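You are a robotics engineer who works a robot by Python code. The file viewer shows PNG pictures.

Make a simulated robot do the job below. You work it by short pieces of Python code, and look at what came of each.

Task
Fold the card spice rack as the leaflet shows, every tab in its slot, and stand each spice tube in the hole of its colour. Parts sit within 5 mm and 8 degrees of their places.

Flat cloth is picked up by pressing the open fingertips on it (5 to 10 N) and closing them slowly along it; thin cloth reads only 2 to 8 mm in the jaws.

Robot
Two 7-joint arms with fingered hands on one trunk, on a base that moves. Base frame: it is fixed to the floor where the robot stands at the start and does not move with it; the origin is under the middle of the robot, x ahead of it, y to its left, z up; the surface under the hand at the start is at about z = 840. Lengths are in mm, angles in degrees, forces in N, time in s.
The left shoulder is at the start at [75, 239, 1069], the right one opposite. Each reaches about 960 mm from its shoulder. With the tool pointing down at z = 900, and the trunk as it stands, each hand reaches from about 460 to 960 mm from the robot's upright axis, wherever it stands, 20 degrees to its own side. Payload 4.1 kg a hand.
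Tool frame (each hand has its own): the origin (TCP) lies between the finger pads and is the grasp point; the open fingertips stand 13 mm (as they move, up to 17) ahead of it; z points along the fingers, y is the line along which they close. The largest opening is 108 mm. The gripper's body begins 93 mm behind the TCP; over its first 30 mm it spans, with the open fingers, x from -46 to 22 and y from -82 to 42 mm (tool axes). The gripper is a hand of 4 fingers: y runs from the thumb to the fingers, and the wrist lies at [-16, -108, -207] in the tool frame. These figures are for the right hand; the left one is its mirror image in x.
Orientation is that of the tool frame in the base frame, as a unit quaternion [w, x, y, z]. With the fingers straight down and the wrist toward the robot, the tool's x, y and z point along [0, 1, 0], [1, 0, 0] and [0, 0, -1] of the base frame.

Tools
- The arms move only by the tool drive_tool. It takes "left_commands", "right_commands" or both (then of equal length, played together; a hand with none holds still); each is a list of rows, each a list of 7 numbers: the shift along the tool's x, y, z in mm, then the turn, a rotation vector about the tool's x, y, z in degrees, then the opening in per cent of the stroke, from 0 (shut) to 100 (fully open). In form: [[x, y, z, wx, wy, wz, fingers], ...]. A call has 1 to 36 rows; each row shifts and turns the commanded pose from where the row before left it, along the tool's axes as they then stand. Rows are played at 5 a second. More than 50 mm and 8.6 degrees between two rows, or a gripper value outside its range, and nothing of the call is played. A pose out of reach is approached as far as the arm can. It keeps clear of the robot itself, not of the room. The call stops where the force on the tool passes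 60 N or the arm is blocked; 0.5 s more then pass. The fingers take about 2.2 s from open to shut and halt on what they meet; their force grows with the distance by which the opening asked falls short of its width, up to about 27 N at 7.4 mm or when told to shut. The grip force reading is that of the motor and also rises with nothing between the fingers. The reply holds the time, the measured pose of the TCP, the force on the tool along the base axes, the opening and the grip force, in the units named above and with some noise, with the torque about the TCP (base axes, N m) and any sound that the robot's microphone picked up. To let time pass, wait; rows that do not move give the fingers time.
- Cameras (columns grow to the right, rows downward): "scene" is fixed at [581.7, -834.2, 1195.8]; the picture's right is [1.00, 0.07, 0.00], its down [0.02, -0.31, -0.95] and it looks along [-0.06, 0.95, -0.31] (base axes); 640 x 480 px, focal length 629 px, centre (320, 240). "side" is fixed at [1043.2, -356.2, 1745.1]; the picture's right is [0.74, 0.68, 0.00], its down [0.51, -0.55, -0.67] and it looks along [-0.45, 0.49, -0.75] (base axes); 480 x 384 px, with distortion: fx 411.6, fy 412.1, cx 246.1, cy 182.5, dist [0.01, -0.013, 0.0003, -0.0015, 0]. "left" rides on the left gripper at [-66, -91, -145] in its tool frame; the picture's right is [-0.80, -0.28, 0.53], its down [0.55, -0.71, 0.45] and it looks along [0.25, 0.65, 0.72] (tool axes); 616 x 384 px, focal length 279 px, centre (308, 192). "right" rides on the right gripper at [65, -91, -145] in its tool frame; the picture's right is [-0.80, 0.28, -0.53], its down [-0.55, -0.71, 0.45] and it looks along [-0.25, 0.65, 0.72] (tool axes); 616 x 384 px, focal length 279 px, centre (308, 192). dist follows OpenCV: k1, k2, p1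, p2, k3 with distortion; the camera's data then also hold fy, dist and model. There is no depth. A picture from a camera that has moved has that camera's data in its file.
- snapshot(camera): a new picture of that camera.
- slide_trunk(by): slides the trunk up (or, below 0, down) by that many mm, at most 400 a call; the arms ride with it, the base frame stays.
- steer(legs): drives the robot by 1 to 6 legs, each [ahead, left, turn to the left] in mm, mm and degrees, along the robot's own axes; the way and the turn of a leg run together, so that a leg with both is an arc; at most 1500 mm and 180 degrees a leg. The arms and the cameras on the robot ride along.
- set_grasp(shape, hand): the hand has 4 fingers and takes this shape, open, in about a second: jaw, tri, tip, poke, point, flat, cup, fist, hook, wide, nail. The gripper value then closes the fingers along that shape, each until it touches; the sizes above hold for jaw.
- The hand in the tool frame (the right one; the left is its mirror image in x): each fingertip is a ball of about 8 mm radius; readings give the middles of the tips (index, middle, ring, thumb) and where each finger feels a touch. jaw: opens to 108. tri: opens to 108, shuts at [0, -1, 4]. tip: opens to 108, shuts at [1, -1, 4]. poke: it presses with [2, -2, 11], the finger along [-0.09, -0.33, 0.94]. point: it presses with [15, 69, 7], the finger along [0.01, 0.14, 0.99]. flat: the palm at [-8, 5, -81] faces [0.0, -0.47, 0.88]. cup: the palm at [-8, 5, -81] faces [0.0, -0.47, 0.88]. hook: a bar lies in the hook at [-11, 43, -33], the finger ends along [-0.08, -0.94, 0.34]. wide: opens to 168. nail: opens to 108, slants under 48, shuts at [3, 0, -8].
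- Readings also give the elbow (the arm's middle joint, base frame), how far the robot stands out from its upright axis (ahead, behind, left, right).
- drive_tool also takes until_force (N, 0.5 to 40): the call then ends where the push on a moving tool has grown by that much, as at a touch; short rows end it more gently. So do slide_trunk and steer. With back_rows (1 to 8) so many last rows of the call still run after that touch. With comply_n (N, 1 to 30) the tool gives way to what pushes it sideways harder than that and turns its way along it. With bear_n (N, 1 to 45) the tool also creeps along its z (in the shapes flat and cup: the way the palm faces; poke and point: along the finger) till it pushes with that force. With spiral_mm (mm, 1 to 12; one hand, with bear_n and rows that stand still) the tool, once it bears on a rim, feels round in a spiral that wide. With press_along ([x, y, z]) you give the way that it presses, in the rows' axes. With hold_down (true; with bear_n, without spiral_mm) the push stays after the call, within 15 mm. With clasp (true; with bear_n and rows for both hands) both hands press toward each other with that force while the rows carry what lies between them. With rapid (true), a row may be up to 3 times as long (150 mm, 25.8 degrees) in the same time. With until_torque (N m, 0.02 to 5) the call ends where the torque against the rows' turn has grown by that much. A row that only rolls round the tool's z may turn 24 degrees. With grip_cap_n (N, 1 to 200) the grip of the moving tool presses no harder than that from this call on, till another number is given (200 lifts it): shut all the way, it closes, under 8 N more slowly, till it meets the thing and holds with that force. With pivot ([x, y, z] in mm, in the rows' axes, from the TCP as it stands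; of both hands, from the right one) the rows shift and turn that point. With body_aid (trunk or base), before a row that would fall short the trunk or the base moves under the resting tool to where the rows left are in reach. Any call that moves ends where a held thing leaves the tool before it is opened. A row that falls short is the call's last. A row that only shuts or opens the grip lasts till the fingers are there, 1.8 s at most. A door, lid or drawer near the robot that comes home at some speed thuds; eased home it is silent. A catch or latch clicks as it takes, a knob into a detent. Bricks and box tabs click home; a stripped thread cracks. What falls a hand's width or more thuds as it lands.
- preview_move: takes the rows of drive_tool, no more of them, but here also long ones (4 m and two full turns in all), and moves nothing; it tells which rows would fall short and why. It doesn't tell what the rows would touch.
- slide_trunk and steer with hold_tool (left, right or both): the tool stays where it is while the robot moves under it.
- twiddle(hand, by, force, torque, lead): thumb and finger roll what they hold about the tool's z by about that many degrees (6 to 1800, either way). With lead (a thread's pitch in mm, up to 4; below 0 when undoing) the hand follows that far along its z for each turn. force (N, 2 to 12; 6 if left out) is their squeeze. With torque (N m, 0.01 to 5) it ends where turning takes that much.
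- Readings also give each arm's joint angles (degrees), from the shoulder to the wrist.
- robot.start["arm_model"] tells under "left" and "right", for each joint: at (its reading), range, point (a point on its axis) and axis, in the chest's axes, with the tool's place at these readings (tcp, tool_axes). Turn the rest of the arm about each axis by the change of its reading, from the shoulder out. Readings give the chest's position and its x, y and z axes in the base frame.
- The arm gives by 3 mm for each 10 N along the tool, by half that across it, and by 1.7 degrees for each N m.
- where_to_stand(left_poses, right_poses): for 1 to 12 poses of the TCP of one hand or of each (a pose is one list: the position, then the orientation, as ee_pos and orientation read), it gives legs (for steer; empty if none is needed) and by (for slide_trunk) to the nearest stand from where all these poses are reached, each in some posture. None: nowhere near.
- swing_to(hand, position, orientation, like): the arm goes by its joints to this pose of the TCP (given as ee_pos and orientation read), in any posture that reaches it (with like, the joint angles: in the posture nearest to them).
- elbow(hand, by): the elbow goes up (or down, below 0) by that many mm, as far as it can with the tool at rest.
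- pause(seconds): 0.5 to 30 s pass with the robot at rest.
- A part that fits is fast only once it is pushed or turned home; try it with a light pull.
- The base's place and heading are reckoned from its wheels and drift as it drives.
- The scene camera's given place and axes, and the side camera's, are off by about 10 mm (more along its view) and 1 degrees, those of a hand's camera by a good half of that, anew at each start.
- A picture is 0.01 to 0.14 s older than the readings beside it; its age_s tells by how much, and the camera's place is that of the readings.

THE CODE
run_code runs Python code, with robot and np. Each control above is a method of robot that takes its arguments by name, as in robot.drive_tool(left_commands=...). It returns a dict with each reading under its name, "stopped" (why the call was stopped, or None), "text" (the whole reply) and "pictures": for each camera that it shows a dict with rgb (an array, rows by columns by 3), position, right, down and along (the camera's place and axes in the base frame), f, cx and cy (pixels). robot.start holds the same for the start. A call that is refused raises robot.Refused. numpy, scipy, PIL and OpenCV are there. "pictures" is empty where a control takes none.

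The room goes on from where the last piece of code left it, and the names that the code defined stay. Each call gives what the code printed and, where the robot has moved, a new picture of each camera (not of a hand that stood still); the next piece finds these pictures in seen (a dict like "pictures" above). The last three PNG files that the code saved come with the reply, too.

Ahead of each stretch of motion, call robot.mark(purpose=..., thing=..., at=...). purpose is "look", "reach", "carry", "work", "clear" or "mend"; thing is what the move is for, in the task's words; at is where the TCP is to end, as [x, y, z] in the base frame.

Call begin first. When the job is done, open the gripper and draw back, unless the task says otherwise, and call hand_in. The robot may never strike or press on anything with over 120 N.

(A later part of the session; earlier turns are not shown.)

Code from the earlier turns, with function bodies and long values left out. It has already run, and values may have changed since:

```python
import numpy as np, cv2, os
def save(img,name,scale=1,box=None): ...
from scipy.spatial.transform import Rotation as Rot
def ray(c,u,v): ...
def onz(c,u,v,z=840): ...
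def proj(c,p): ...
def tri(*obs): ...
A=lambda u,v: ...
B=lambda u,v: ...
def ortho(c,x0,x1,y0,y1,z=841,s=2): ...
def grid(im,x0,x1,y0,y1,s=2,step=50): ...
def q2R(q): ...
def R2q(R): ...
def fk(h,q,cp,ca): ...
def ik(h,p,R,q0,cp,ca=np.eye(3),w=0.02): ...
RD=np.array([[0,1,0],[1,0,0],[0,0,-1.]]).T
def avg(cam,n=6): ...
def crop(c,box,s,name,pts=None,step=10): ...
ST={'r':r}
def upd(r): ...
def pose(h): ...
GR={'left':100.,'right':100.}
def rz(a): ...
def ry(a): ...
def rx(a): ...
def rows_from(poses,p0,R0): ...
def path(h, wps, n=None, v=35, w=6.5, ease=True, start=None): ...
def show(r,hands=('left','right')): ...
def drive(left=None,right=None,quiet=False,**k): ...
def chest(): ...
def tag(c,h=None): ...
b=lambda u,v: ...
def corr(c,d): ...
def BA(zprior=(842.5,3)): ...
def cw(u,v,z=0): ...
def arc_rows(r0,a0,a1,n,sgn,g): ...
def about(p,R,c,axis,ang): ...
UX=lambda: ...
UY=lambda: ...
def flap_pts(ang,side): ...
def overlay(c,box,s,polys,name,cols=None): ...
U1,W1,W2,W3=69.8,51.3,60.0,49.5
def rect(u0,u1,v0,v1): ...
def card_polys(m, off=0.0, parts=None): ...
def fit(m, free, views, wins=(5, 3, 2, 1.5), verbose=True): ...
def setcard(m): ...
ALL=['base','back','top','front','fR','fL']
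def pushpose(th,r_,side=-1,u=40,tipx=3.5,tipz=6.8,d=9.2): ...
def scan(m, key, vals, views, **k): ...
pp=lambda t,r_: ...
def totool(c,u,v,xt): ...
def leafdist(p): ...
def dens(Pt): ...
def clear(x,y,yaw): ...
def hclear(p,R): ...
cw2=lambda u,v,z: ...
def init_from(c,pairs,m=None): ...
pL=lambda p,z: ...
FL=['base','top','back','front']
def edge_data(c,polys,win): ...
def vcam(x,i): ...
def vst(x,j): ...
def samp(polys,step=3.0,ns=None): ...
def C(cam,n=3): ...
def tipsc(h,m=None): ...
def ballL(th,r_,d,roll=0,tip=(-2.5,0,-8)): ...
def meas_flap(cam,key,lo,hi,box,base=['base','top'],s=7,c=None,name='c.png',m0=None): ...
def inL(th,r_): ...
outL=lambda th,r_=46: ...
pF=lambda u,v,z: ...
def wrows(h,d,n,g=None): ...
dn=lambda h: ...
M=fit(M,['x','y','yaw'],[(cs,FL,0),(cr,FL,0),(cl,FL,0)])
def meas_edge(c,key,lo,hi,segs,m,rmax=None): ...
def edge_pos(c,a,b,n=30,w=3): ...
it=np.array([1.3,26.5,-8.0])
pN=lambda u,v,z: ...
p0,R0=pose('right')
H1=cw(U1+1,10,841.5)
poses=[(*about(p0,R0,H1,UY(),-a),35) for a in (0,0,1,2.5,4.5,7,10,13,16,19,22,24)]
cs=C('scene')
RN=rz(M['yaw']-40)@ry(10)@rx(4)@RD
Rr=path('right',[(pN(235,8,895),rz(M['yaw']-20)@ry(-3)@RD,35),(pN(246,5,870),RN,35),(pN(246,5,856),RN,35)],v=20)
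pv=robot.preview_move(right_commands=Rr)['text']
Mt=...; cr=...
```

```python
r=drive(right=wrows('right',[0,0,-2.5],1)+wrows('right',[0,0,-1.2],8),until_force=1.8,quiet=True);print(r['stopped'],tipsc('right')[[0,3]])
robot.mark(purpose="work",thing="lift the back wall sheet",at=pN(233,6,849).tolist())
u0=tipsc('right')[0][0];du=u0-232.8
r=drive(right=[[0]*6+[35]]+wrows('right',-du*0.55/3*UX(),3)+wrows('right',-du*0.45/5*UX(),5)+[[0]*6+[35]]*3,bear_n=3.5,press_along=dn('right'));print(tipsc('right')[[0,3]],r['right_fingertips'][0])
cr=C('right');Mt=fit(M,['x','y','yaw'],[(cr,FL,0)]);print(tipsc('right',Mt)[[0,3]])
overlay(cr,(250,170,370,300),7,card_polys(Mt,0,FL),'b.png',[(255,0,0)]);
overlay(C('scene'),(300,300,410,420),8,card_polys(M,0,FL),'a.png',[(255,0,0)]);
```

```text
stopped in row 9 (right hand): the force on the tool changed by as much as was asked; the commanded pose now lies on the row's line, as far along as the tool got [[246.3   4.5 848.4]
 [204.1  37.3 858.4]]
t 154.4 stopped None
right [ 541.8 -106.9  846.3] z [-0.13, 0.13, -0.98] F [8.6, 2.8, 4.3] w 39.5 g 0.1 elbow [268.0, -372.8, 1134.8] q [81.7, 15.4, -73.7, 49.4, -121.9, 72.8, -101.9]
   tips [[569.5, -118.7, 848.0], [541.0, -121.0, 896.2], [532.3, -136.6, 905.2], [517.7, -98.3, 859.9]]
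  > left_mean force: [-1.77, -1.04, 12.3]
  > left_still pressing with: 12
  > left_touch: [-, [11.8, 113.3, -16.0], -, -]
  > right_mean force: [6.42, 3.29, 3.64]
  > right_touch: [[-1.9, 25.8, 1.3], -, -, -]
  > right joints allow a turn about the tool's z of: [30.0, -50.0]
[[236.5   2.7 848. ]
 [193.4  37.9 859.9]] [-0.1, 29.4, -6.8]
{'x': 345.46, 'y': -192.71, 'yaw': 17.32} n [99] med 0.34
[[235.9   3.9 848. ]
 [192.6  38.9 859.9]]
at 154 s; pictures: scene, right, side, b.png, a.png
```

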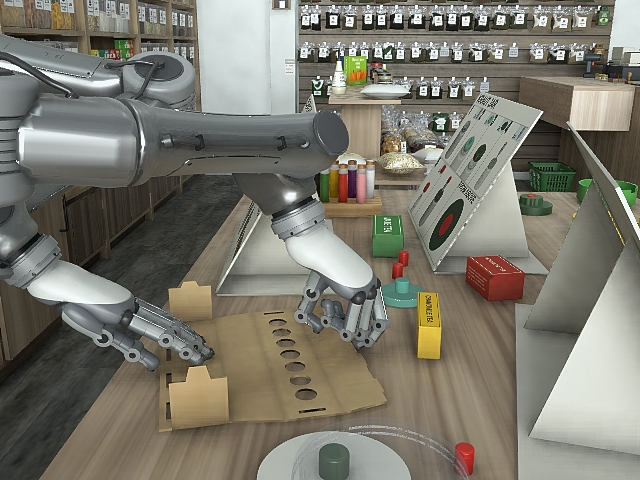

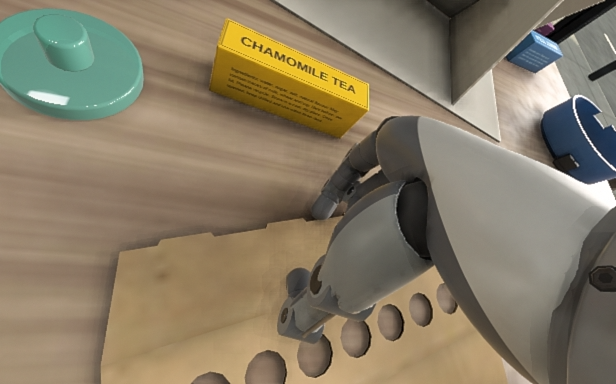

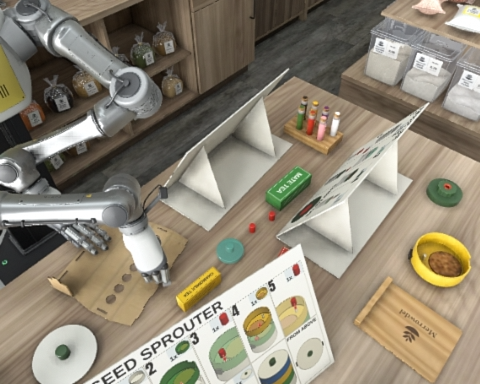

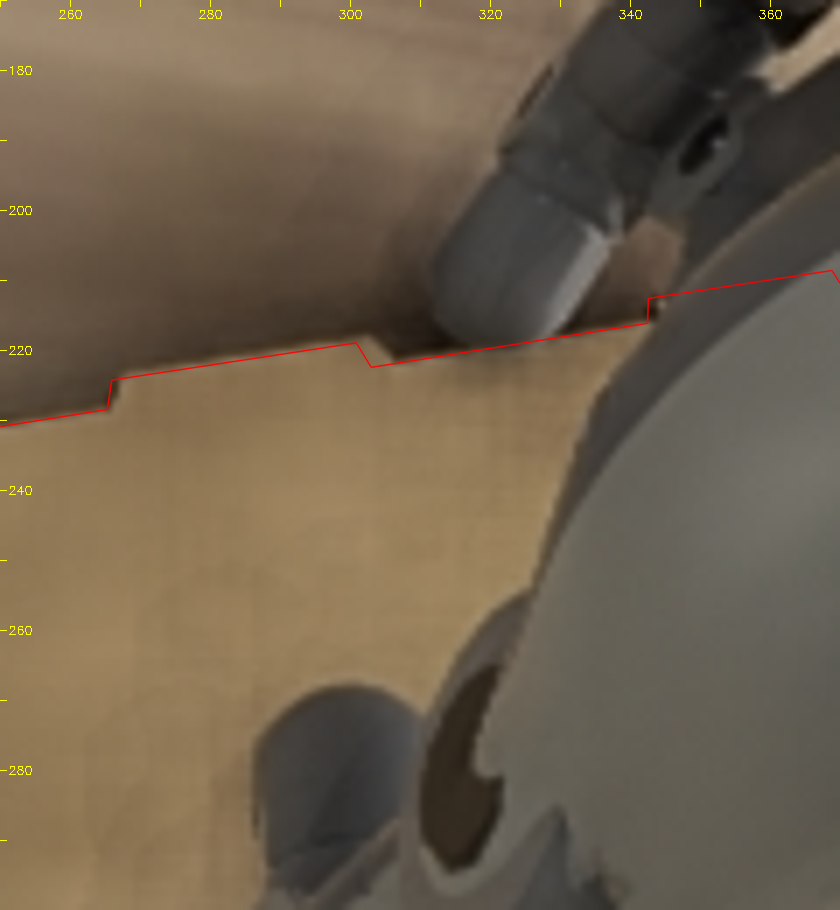

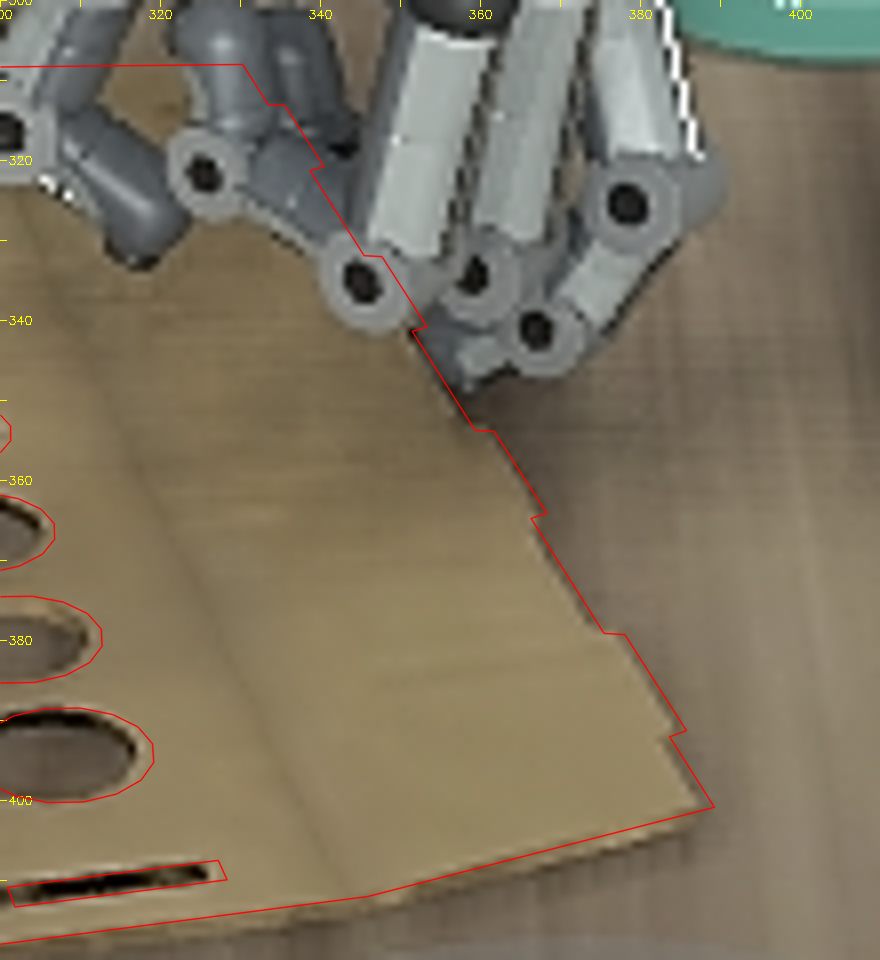

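```python
p0,R0=pose('right');H1=cw(U1,10,841.5)
poses=[(*about(p0,R0,H1,UY(),-a),35) for a in (0.8,2,3.5,5,6.5)]
r=drive(right=rows_from(poses,p0,R0));print(tipsc('right')[[0,3]],r['right_fingertips'][0])
overlay(C('scene'),(250,270,410,430),6,card_polys(M,0,FL),'a.png',[(255,0,0)]);
```

```text
t 155.9 stopped None
right [ 539.8 -110.   860.9] z [-0.03, 0.16, -0.99] F [6.8, 1.6, 1.5] w 38.8 g 0.0 elbow [267.9, -398.4, 1144.7] q [81.9, 19.5, -75.1, 59.2, -125.8, 71.5, -93.8]
   tips [[564.7, -119.9, 867.2], [534.1, -125.7, 910.0], [524.6, -141.6, 917.6], [514.5, -101.8, 872.3]]
  > left_still pressing with: 12
  > left_touch: [-, [11.9, 114.6, -14.8], -, -]
  > right_touch: [[-3.3, 23.9, -2.6], -, -, -]
  > right joints allow a turn about the tool's z of: [50.0, -50.0]
[[231.5   3.1 867.2]
 [189.2  35.6 872.3]] [1.1, 26.1, -8.6]
at 156 s; pictures: scene, right, side, a.png
```

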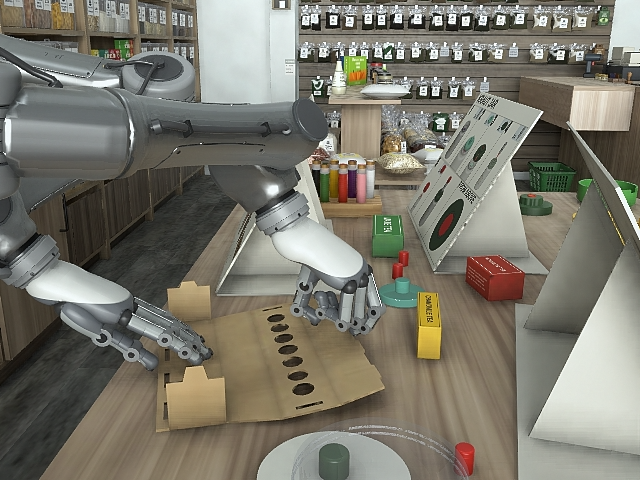

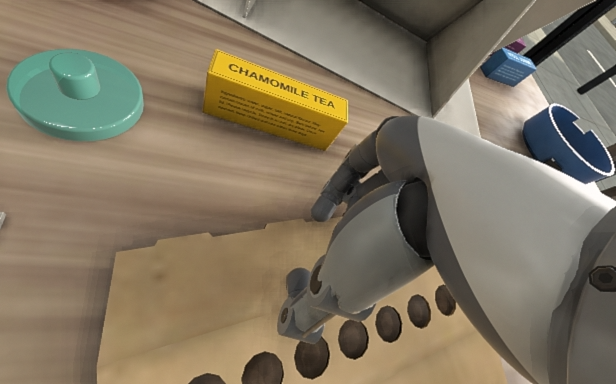

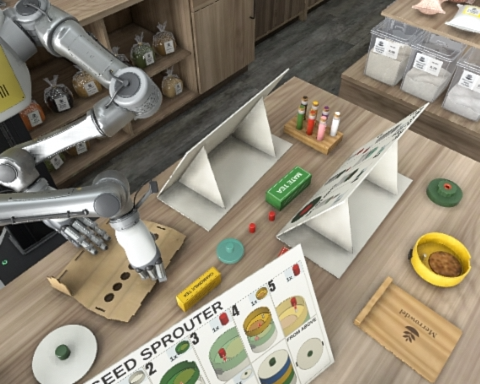

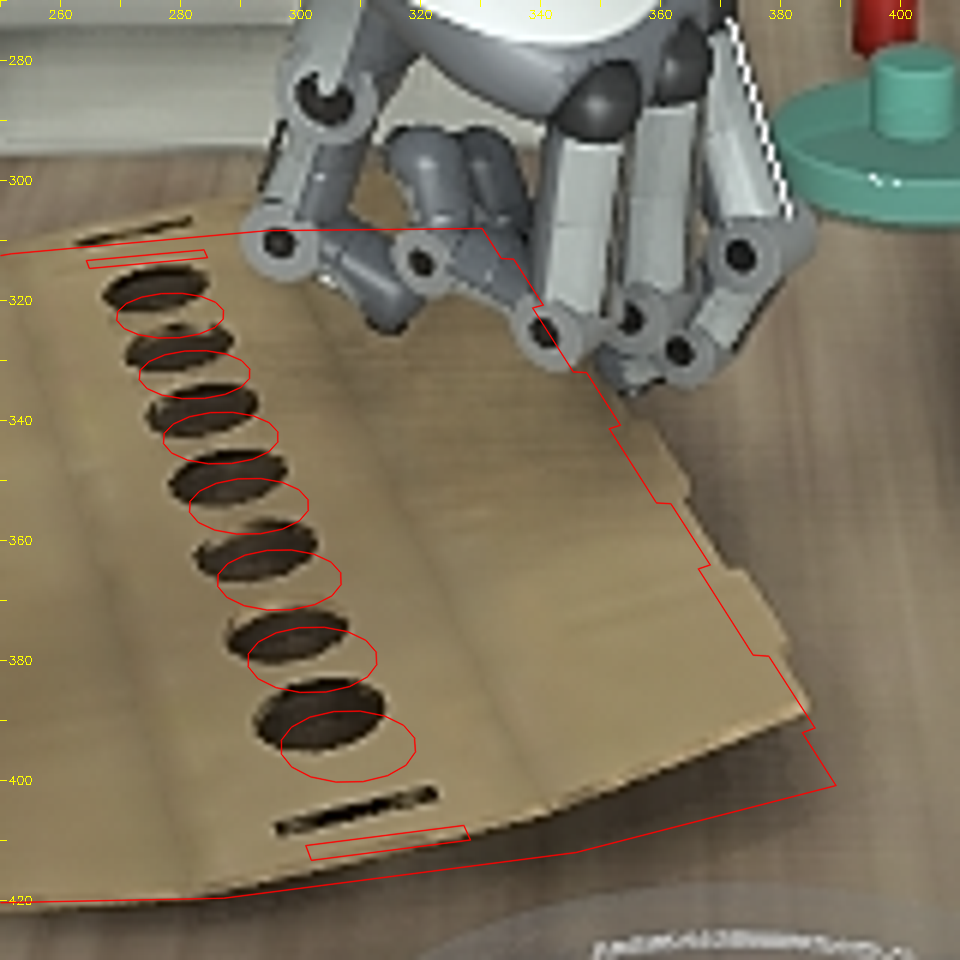

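```python
cs,cl=C('scene'),C('left')
Mt=fit(dict(M,x=M['x']-2,y=M['y']-1.5,yaw=17.2,a1=4.,a2=3.,a3=1.),['x','y','yaw','a1','a2','a3'],[(cs,ALL,0),(cl,['base'],0)],wins=(6,4,3,2))
M=dict(Mt);setcard(M)
p0,R0=pose('right');H1=cw(U1,10,841.5);ct=p0+R0@np.array([-3,24,-2.])
rad=(ct-H1);rad-=UY()*(rad@UY());rad/=np.linalg.norm(rad)
poses=[]
for a in (1.5,4,7,10,13,16,19,22,24):
    p_,R_=about(p0-rad*1.6*(a/24)**1.5,R0,H1,UY(),-a);poses.append((p_,R_,35))
Rr=rows_from(poses,p0,R0)+[[0]*6+[35]]*4
pv=robot.preview_move(right_commands=Rr)['text'];print(pv)
if 'every row' in pv:
    r=drive(right=Rr,bear_n=5,press_along=(R0.T@(-rad)).tolist());print(tipsc('right')[[0,3]])
    cs=C('scene');overlay(cs,(150,230,420,440),5,card_polys(dict(M,a1=22,a2=12,a3=4),0,ALL),'a.png',[(255,0,0)]);
```

```text
{'x': 342.16, 'y': -195.01, 'yaw': 17.18, 'a1': 4.45, 'a2': 2.31, 'a3': 0.46} n [490, 78] med 0.42
every row is in reach
right fingertips at the last pose, as now bent (base frame): [[538.0, -126.0, 930.0], [492.0, -136.0, 957.0], [481.0, -152.0, 957.0], [489.0, -108.0, 917.0]]
t 158.7 stopped None
right [ 518.3 -114.8  917.3] z [0.36, 0.28, -0.89] F [3.1, 0.2, 1.7] w 38.8 g 0.0 elbow [264.8, -459.5, 1171.4] q [83.0, 29.3, -79.1, 89.2, -149.2, 74.4, -64.1]
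   tips [[539.7, -125.1, 931.3], [494.0, -136.1, 957.9], [482.7, -152.5, 959.2], [489.9, -107.7, 918.4]]
  > left_mean force: [-4.78, -1.02, 11.81]
  > left_still pressing with: 12
  > left_touch: [-, [10.8, 113.6, -16.2], -, -]
  > right_mean force: [2.5, 0.53, 0.51]
  > right_touch: [[-3.2, 24.1, -1.9], -, -, -]
  > right joints allow a turn about the tool's z of: [310.0, -180.0]
[[209.4   8.5 931.3]
 [167.   39.8 918.4]]
at 159 s; pictures: scene, right, side, a.png
```

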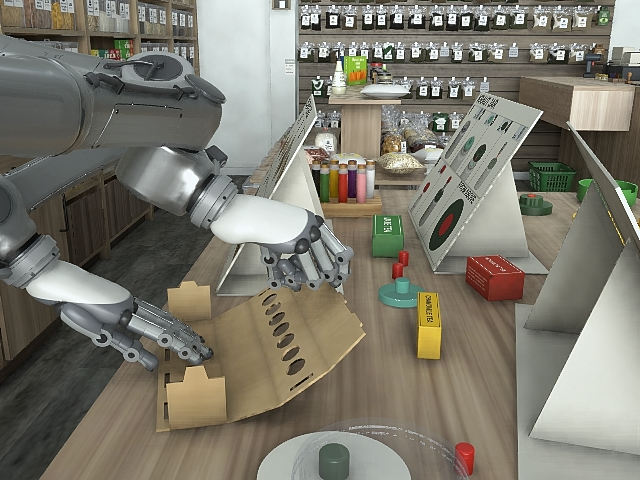

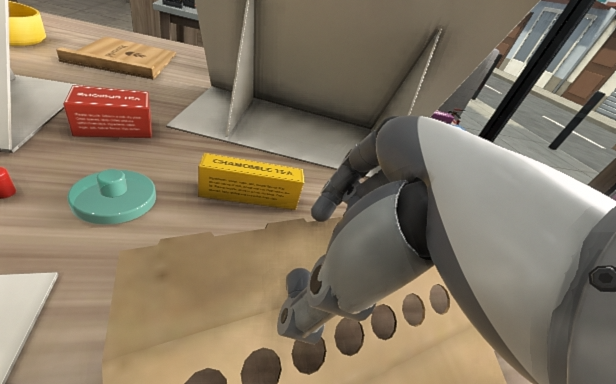

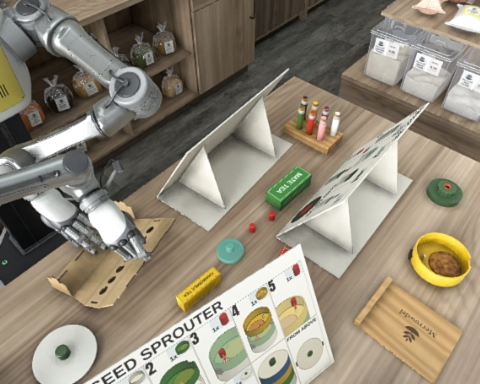

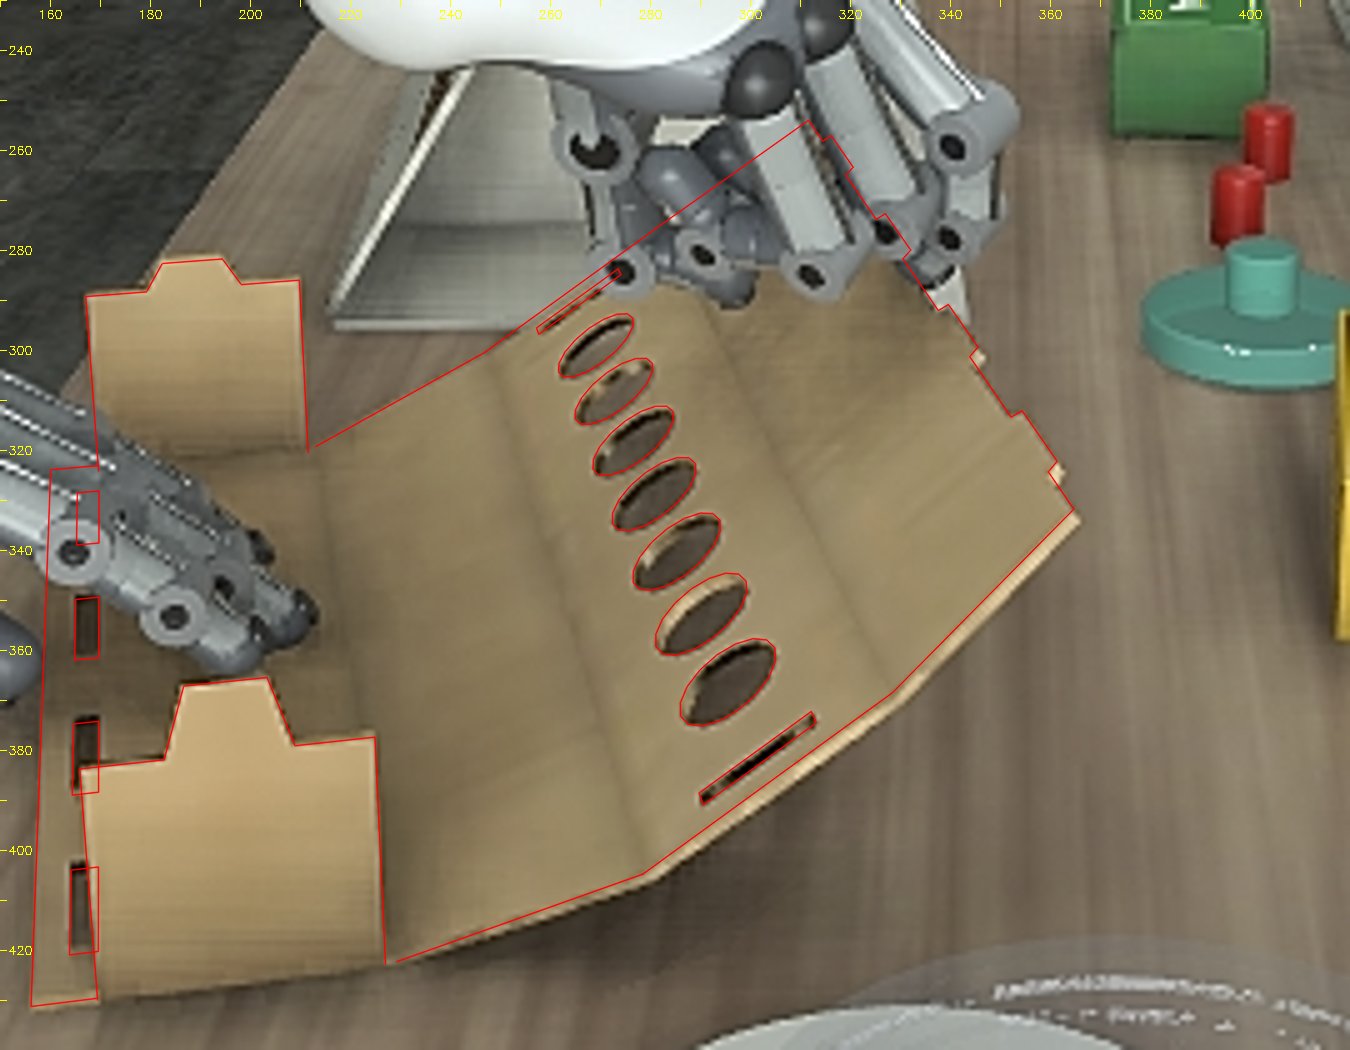

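```python
RC=rz(M['yaw'])@RD
p0,R0=pose('right')
robot.mark(purpose="reach",thing="under the back wall sheet",at=cw(215,10,915).tolist())
Rr=path('right',[(p0+10*UX()+[0,0,4],R0,45),(cw(212,10,925),RC,80)],v=14,w=6.5)
r=drive(right=Rr,quiet=True)
r=upd(robot.set_grasp(shape="hook",hand="right"));GR['right']=100
r=drive(right=[[0]*6+[100]]*2);print(r['right_fingertips'])
cs,cl,cr=C('scene'),C('left'),C('right')
Mt=fit(dict(M,a1=7.,a2=6.,a3=3.),['x','y','yaw','a1','a2','a3'],[(cs,ALL,0),(cl,['base'],0)],wins=(10,6,4,3,2))
overlay(cs,(150,200,440,440),4,card_polys(Mt,0,ALL),'a.png',[(255,0,0)]);
```

```text
t 163.7 stopped None
right [ 540.8 -122.8  924.6] z [0.0, 0.01, -1.0] F [0.1, -0.6, -0.1] w 39.8 g 0.1 elbow [266.8, -449.5, 1203.8] q [87.9, 29.4, -81.5, 66.5, -111.5, 54.3, -132.8]
   tips [[588.3, -99.4, 938.2], [581.4, -121.8, 935.7], [582.5, -142.6, 941.3], [580.9, -98.1, 947.0]]
  > left_mean force: [-2.25, -0.29, 11.99]
  > left_still pressing with: 12
  > left_touch: [-, [10.5, 115.0, -16.4], -, -]
  > right_mean force: [-0.04, 0.05, -0.05]
  > right joints allow a turn about the tool's z of: [90.0, -20.0]
[[8.6, 52.3, -13.4], [-10.8, 39.2, -11.0], [-31.0, 34.2, -16.7], [12.1, 45.6, -22.2]]
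{'x': 342.87, 'y': -193.37, 'yaw': 17.11, 'a1': 2.27, 'a2': -1.32, 'a3': 0.96} n [527, 85] med 0.37
at 164 s; pictures: scene, right, side, a.png
```

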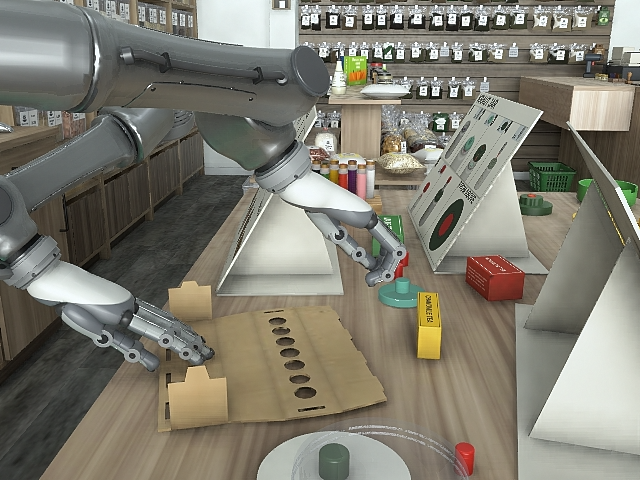

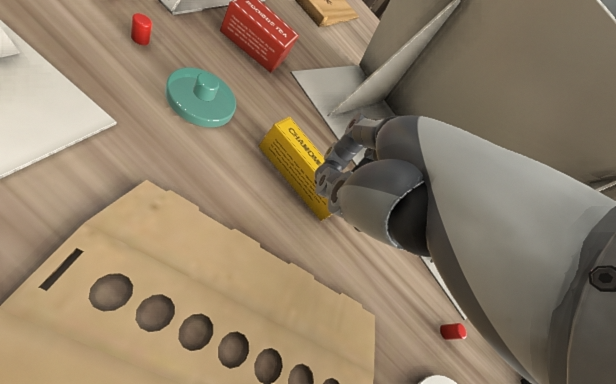

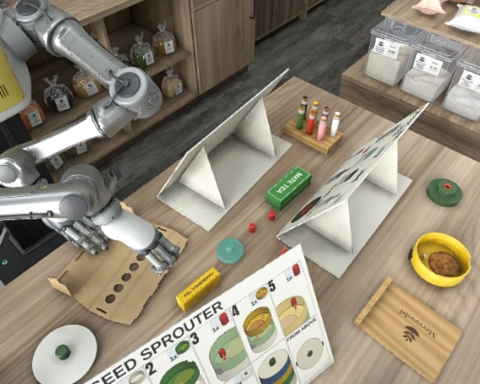

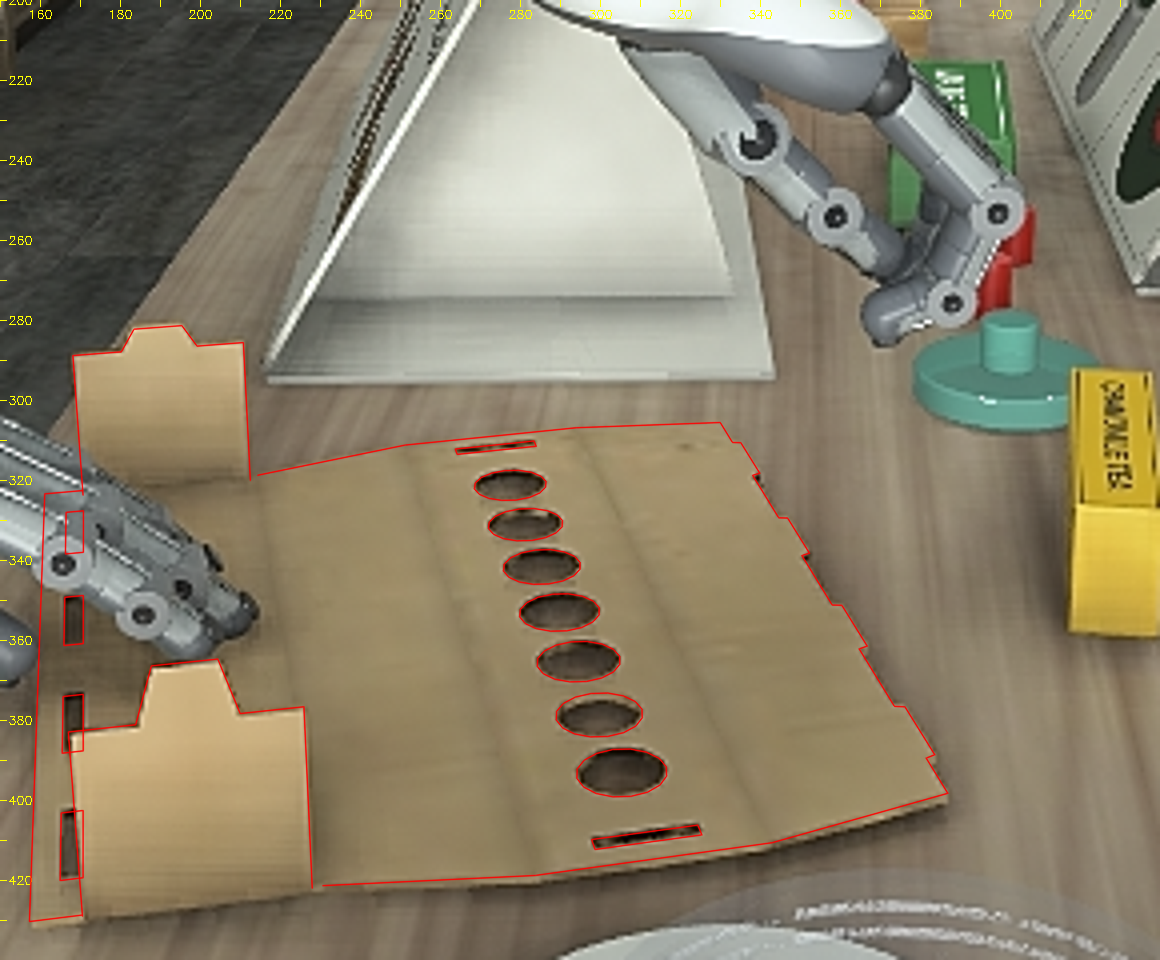

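```python
M=fit(Mt,['x','y','yaw','a1','a2','a3'],[(cs,ALL,0),(cl,['base'],0),(cr,['top','front'],0)],wins=(3,2,1.5));setcard(M);RC=rz(M['yaw'])@RD
def chain(a1,a2,a3):
    P_=[np.array([U1,841.5])]
    for w,a in((W1,a1),(W2,a1+a2),(W3,a1+a2+a3)): P_.append(P_[-1]+w*np.array([np.cos(np.radians(a)),np.sin(np.radians(a))]))
    return np.array(P_)
print(chain(M['a1'],M['a2'],M['a3']))
for a in(10,22,35,50,65,80,90):
    e=chain(a,.55*a,.18*a)[-1]-[U1,841.5];print(a,np.linalg.norm(e).round(1),np.degrees(np.arctan2(e[1],e[0])).round(1))
RN=rz(M['yaw']-25)@ry(12)@rx(2)@RD
robot.mark(purpose="mend",thing="far edge of the card's back wall sheet",at=pN(244,8,849).tolist())
upd(robot.set_grasp(shape="nail",hand="right"));GR['right']=70
Rr=path('right',[(pN(247,8,880),RN,35),(pN(246,8,856),RN,35)],v=18)
pv=robot.preview_move(right_commands=Rr)['text'];print(pv)
if 'every row' in pv:
    r=drive(right=Rr,quiet=True);print(tipsc('right')[[0,3]])
    r=drive(right=wrows('right',[0,0,-1.5],8),until_force=1.5,quiet=True);print(r['stopped'],tipsc('right')[[0,3]])
    r=drive(right=wrows('right',-2.0*UX(),3)+wrows('right',-0.9*UX(),8),until_force=5);print(tipsc('right')[[0,3]],r['right_fingertips'][0])
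    overlay(C('scene'),(300,300,410,420),8,card_polys(M,0,FL),'a.png',[(255,0,0)]);
```

```text
{'x': 342.78, 'y': -192.83, 'yaw': 17.15, 'a1': 1.53, 'a2': 0.5, 'a3': -0.67} n [479, 85, 106] med 0.26
[[ 69.8 841.5]
 [121.1 842.9]
 [181.  845. ]
 [230.5 846.2]]
10 160.6 14.3
22 159.7 31.5
35 158.1 50.1
50 155.2 71.6
65 151.4 93.2
80 146.7 114.9
90 143.1 129.4
every row is in reach
right fingertips at the last pose, as now bent (base frame): [[606.0, -118.0, 837.0], [553.0, -122.0, 898.0], [549.0, -139.0, 910.0], [490.0, -109.0, 862.0]]
[[245.9   8.7 856.7]
 [199.   28.  869.4]]
stopped in row 6 (right hand): the force on the tool changed by as much as was asked; the commanded pose now lies on the row's line, as far along as the tool got [[246.6   7.2 847.3]
 [198.9  28.  859.8]]
t 171.5 stopped stopped in row 11 (right hand): the force on the tool changed by as much as was asked; the commanded pose now lies on the row's line, as far along as the tool got
right [ 539.9 -112.3  846.6] z [-0.2, 0.06, -0.98] F [3.4, 1.3, 2.0] w 37.6 g 0.0 elbow [272.4, -377.7, 1155.9] q [85.0, 17.8, -83.1, 48.5, -108.0, 64.1, -118.2]
   tips [[567.8, -115.0, 848.0], [544.6, -124.7, 897.3], [540.8, -141.4, 905.8], [515.1, -110.2, 861.2]]
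  > left_still pressing with: 12
  > left_touch: [-, [12.2, 114.5, -16.0], -, -]
  > right_touch: [[-1.1, 24.4, -1.2], -, -, -]
  > right joints allow a turn about the tool's z of: [40.0, -40.0]
  > stopped in row 11 (right hand): the force on the tool changed by as much as was asked; the commanded pose now lies on the row's line, as far along as the tool got
[[238.    8.  848. ]
 [189.   28.2 861.2]] [1.2, 27.1, -7.2]
at 171 s; pictures: scene, right, side, a.png
```

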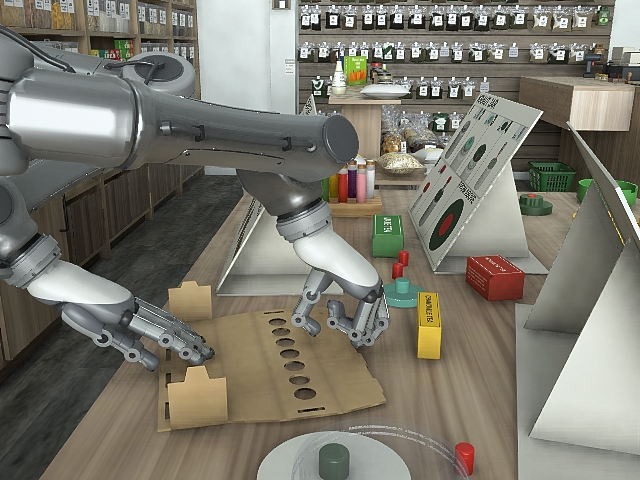

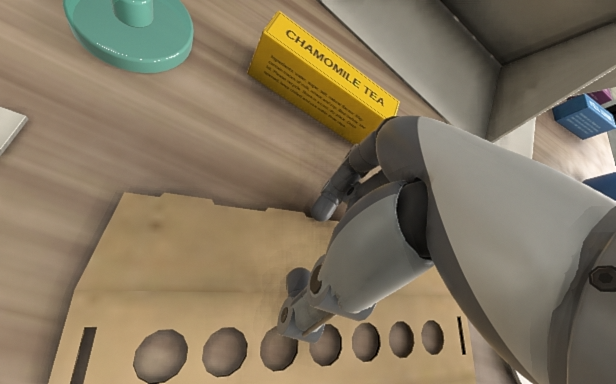

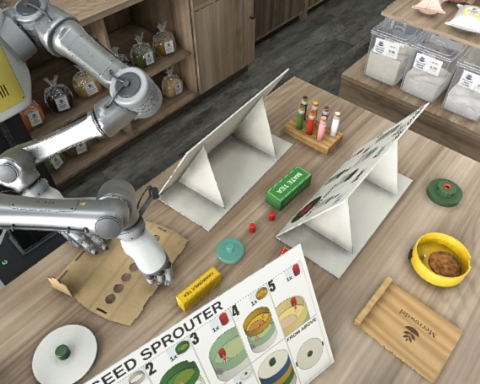

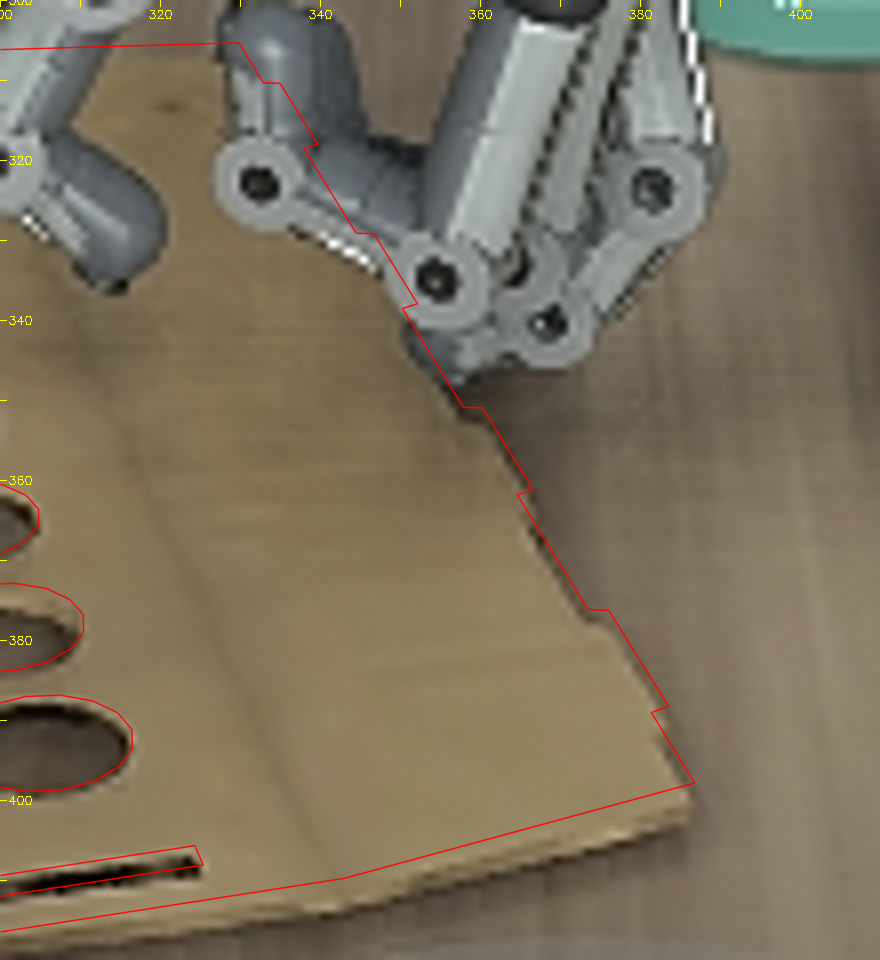

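```python
r=drive(right=wrows('right',-0.7*UX(),2)+[[0]*6+[35]],bear_n=3,press_along=dn('right'),quiet=True);print(r['right_ft_force'],tipsc('right')[0])
robot.mark(purpose="work",thing="fold up the back wall",at=cw(185,10,915).tolist())
p0,R0=pose('right');c0=rz(-M['yaw'])@(p0+R0@it-[M['x'],M['y'],0]);print(c0)
def edge_of(a1,k2=.55,k3=.18): return chain(a1,k2*a1,k3*a1)[-1]
def rotof(a1): return np.interp(a1,[0,21,42,90],[0,14,18,18])
def centre(a1):
    nu=np.radians(50+rotof(a1));return edge_of(a1)+7*np.array([np.cos(nu),np.sin(nu)])
off0=np.array([c0[0],c0[2]])-centre(0);print(off0)
def liftpose(a1,dr=0.):
    e=edge_of(a1)-[U1,841.5];chi=np.arctan2(e[1],e[0]);Q=np.array([[np.cos(chi),-np.sin(chi)],[np.sin(chi),np.cos(chi)]])
    c=centre(a1)+Q@(off0+[dr,0]);R=Rot.from_rotvec(-np.radians(rotof(a1))*UY()).as_matrix()@rz(np.interp(a1,[0,24,48],[0,0,25]))@R0
    return cw(c[0],np.interp(a1,[0,40],[c0[1],12]),c[1])-R@it,R
poses=[(*liftpose(a),35) for a in (0.6,1.6,3,5,7.5,10,12.5,15,17.5,20,22)]
Rr=rows_from(poses,p0,R0)
print(robot.preview_move(right_commands=Rr)['text'])
r=drive(right=Rr);print(tipsc('right')[[0,3]],r['right_fingertips'][0])
def look(m,free=('x','y','yaw','a1','a2','a3'),wins=(8,5,3,2),box=(120,180,420,440),s=4,hand=True):
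    global cs,cl,cr
    cs,cl,cr=C('scene',2),C('left',2),C('right',2)
    m=fit(m,list(free),[(cs,ALL,0),(cl,['base'],0)],wins=wins)
    overlay(cs,box,s,card_polys(m,0,ALL),'a.png',[(255,0,0)]);return m
Mt=look(dict(M,a1=22.,a2=12.,a3=4.))
```

```text
[6.7, 0.6, 2.0] [237.6   8.  847.6]
[237.3   8.2 848.5]
[2.2 1.6]
every row is in reach
right fingertips at the last pose, as now bent (base frame): [[538.0, -122.0, 932.0], [504.0, -135.0, 973.0], [498.0, -152.0, 980.0], [484.0, -118.0, 933.0]]
t 175.0 stopped None
right [ 510.8 -120.   924.9] z [0.03, 0.13, -0.99] F [3.6, -1.4, 1.4] w 36.3 g 0.1 elbow [266.9, -442.8, 1225.5] q [91.3, 29.6, -85.3, 76.2, -119.6, 64.0, -94.5]
   tips [[535.2, -123.6, 933.4], [503.6, -135.9, 974.3], [498.0, -153.1, 980.6], [483.3, -118.5, 933.5]]
  > left_still pressing with: 12
  > left_touch: [-, [12.1, 114.6, -15.0], -, -]
  > right_touch: [[-2.5, 20.9, -3.1], -, -, -]
  > right joints allow a turn about the tool's z of: [90.0, -50.0]
[[204.3   9.4 933.4]
 [156.1  29.6 933.5]] [0.6, 24.8, -8.2]
{'x': 340.94, 'y': -193.21, 'yaw': 17.88, 'a1': 19.84, 'a2': 16.21, 'a3': 2.92} n [477, 86] med 0.27
at 175 s; pictures: scene, right, side, a.png
```

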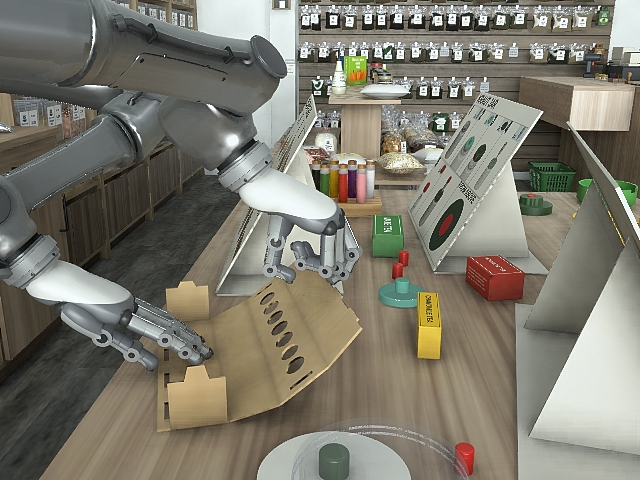

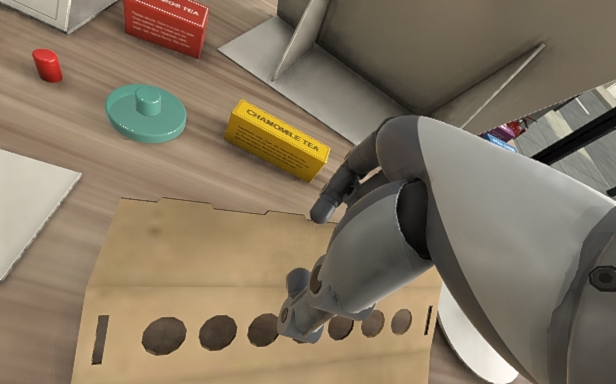

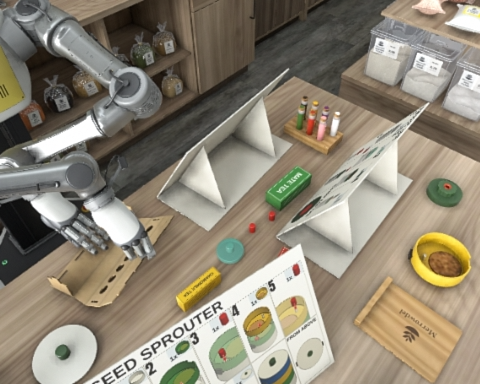

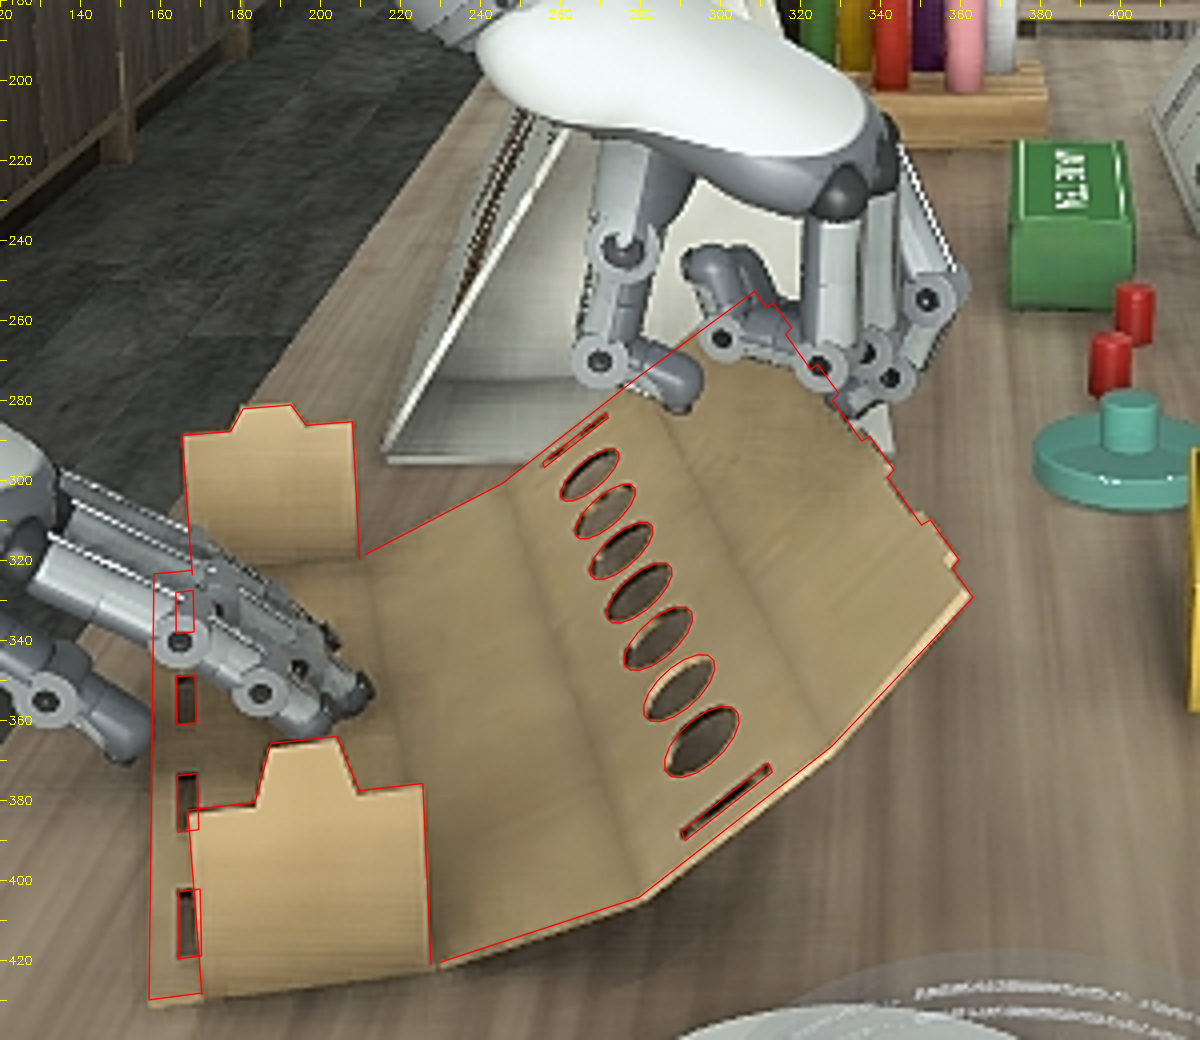

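```python
M=dict(Mt);setcard(M)
p0,R0=pose('right');it_=np.array(ST['r']['right_fingertips'][0]);c0=rz(-M['yaw'])@(p0+R0@it_-[M['x'],M['y'],0])
e0=chain(M['a1'],M['a2'],M['a3'])[-1];d0=np.array([c0[0],c0[2]])-e0;print(c0,e0,d0)
def rot2(a): a=np.radians(a);return np.array([[np.cos(a),-np.sin(a)],[np.sin(a),np.cos(a)]])
poses=[]
for t in np.linspace(0,1,12)[1:]:
    t=0.6*t+0.4*(3*t*t-2*t**3)
    a1=M['a1']+(41-M['a1'])*t;a2=M['a2']+(28-M['a2'])*t;a3=M['a3']+(7-M['a3'])*t;fw=12*t
    c=chain(a1,a2,a3)[-1]+rot2(-fw)@d0
    R=Rot.from_rotvec(np.radians(fw)*UY()).as_matrix()@rz(14*t)@R0
    poses.append((cw(c[0],c0[1]+2*t,c[1])-R@it_,R,35))
Rr=rows_from(poses,p0,R0)+[[0]*6+[35]]*3
pv=robot.preview_move(right_commands=Rr)['text'];print(pv)
if 'every row' in pv:
    r=drive(right=Rr);print(tipsc('right')[[0,3]],r['right_fingertips'][0])
    Mt=look(dict(M,a1=41.,a2=28.,a3=7.))
```

```text
[206.3   6.6 933.4] [205.  925.4] [1.2 8.1]
every row is in reach
right fingertips at the last pose, as now bent (base frame): [[476.0, -139.0, 986.0], [458.0, -156.0, 1033.0], [457.0, -174.0, 1041.0], [426.0, -147.0, 997.0]]
t 178.1 stopped None
right [ 451.  -143.1  984.5] z [-0.2, 0.08, -0.98] F [2.2, 0.4, 3.4] w 38.1 g 0.1 elbow [254.3, -487.0, 1252.7] q [93.0, 37.6, -80.7, 81.8, -101.0, 67.4, -117.3]
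   tips [[478.0, -139.9, 987.3], [457.7, -157.3, 1034.5], [457.8, -174.9, 1041.9], [426.2, -147.7, 998.5]]
  > left_mean force: [-3.85, -0.04, 11.79]
  > left_still pressing with: 12
  > left_touch: [-, [10.8, 115.5, -16.7], -, -]
  > right_mean force: [2.12, 0.51, 2.39]
  > right_touch: [[-1.1, 23.0, -2.5], -, -, -]
  > right joints allow a turn about the tool's z of: [100.0, -40.0]
[[146.8   8.7 987.3]
 [ 95.1  17.2 998.5]] [0.9, 26.2, -7.8]
{'x': 341.43, 'y': -193.47, 'yaw': 17.96, 'a1': 43.15, 'a2': 28.23, 'a3': -0.89} n [474, 85] med 0.44
at 178 s; pictures: scene, right, side, a.png
```

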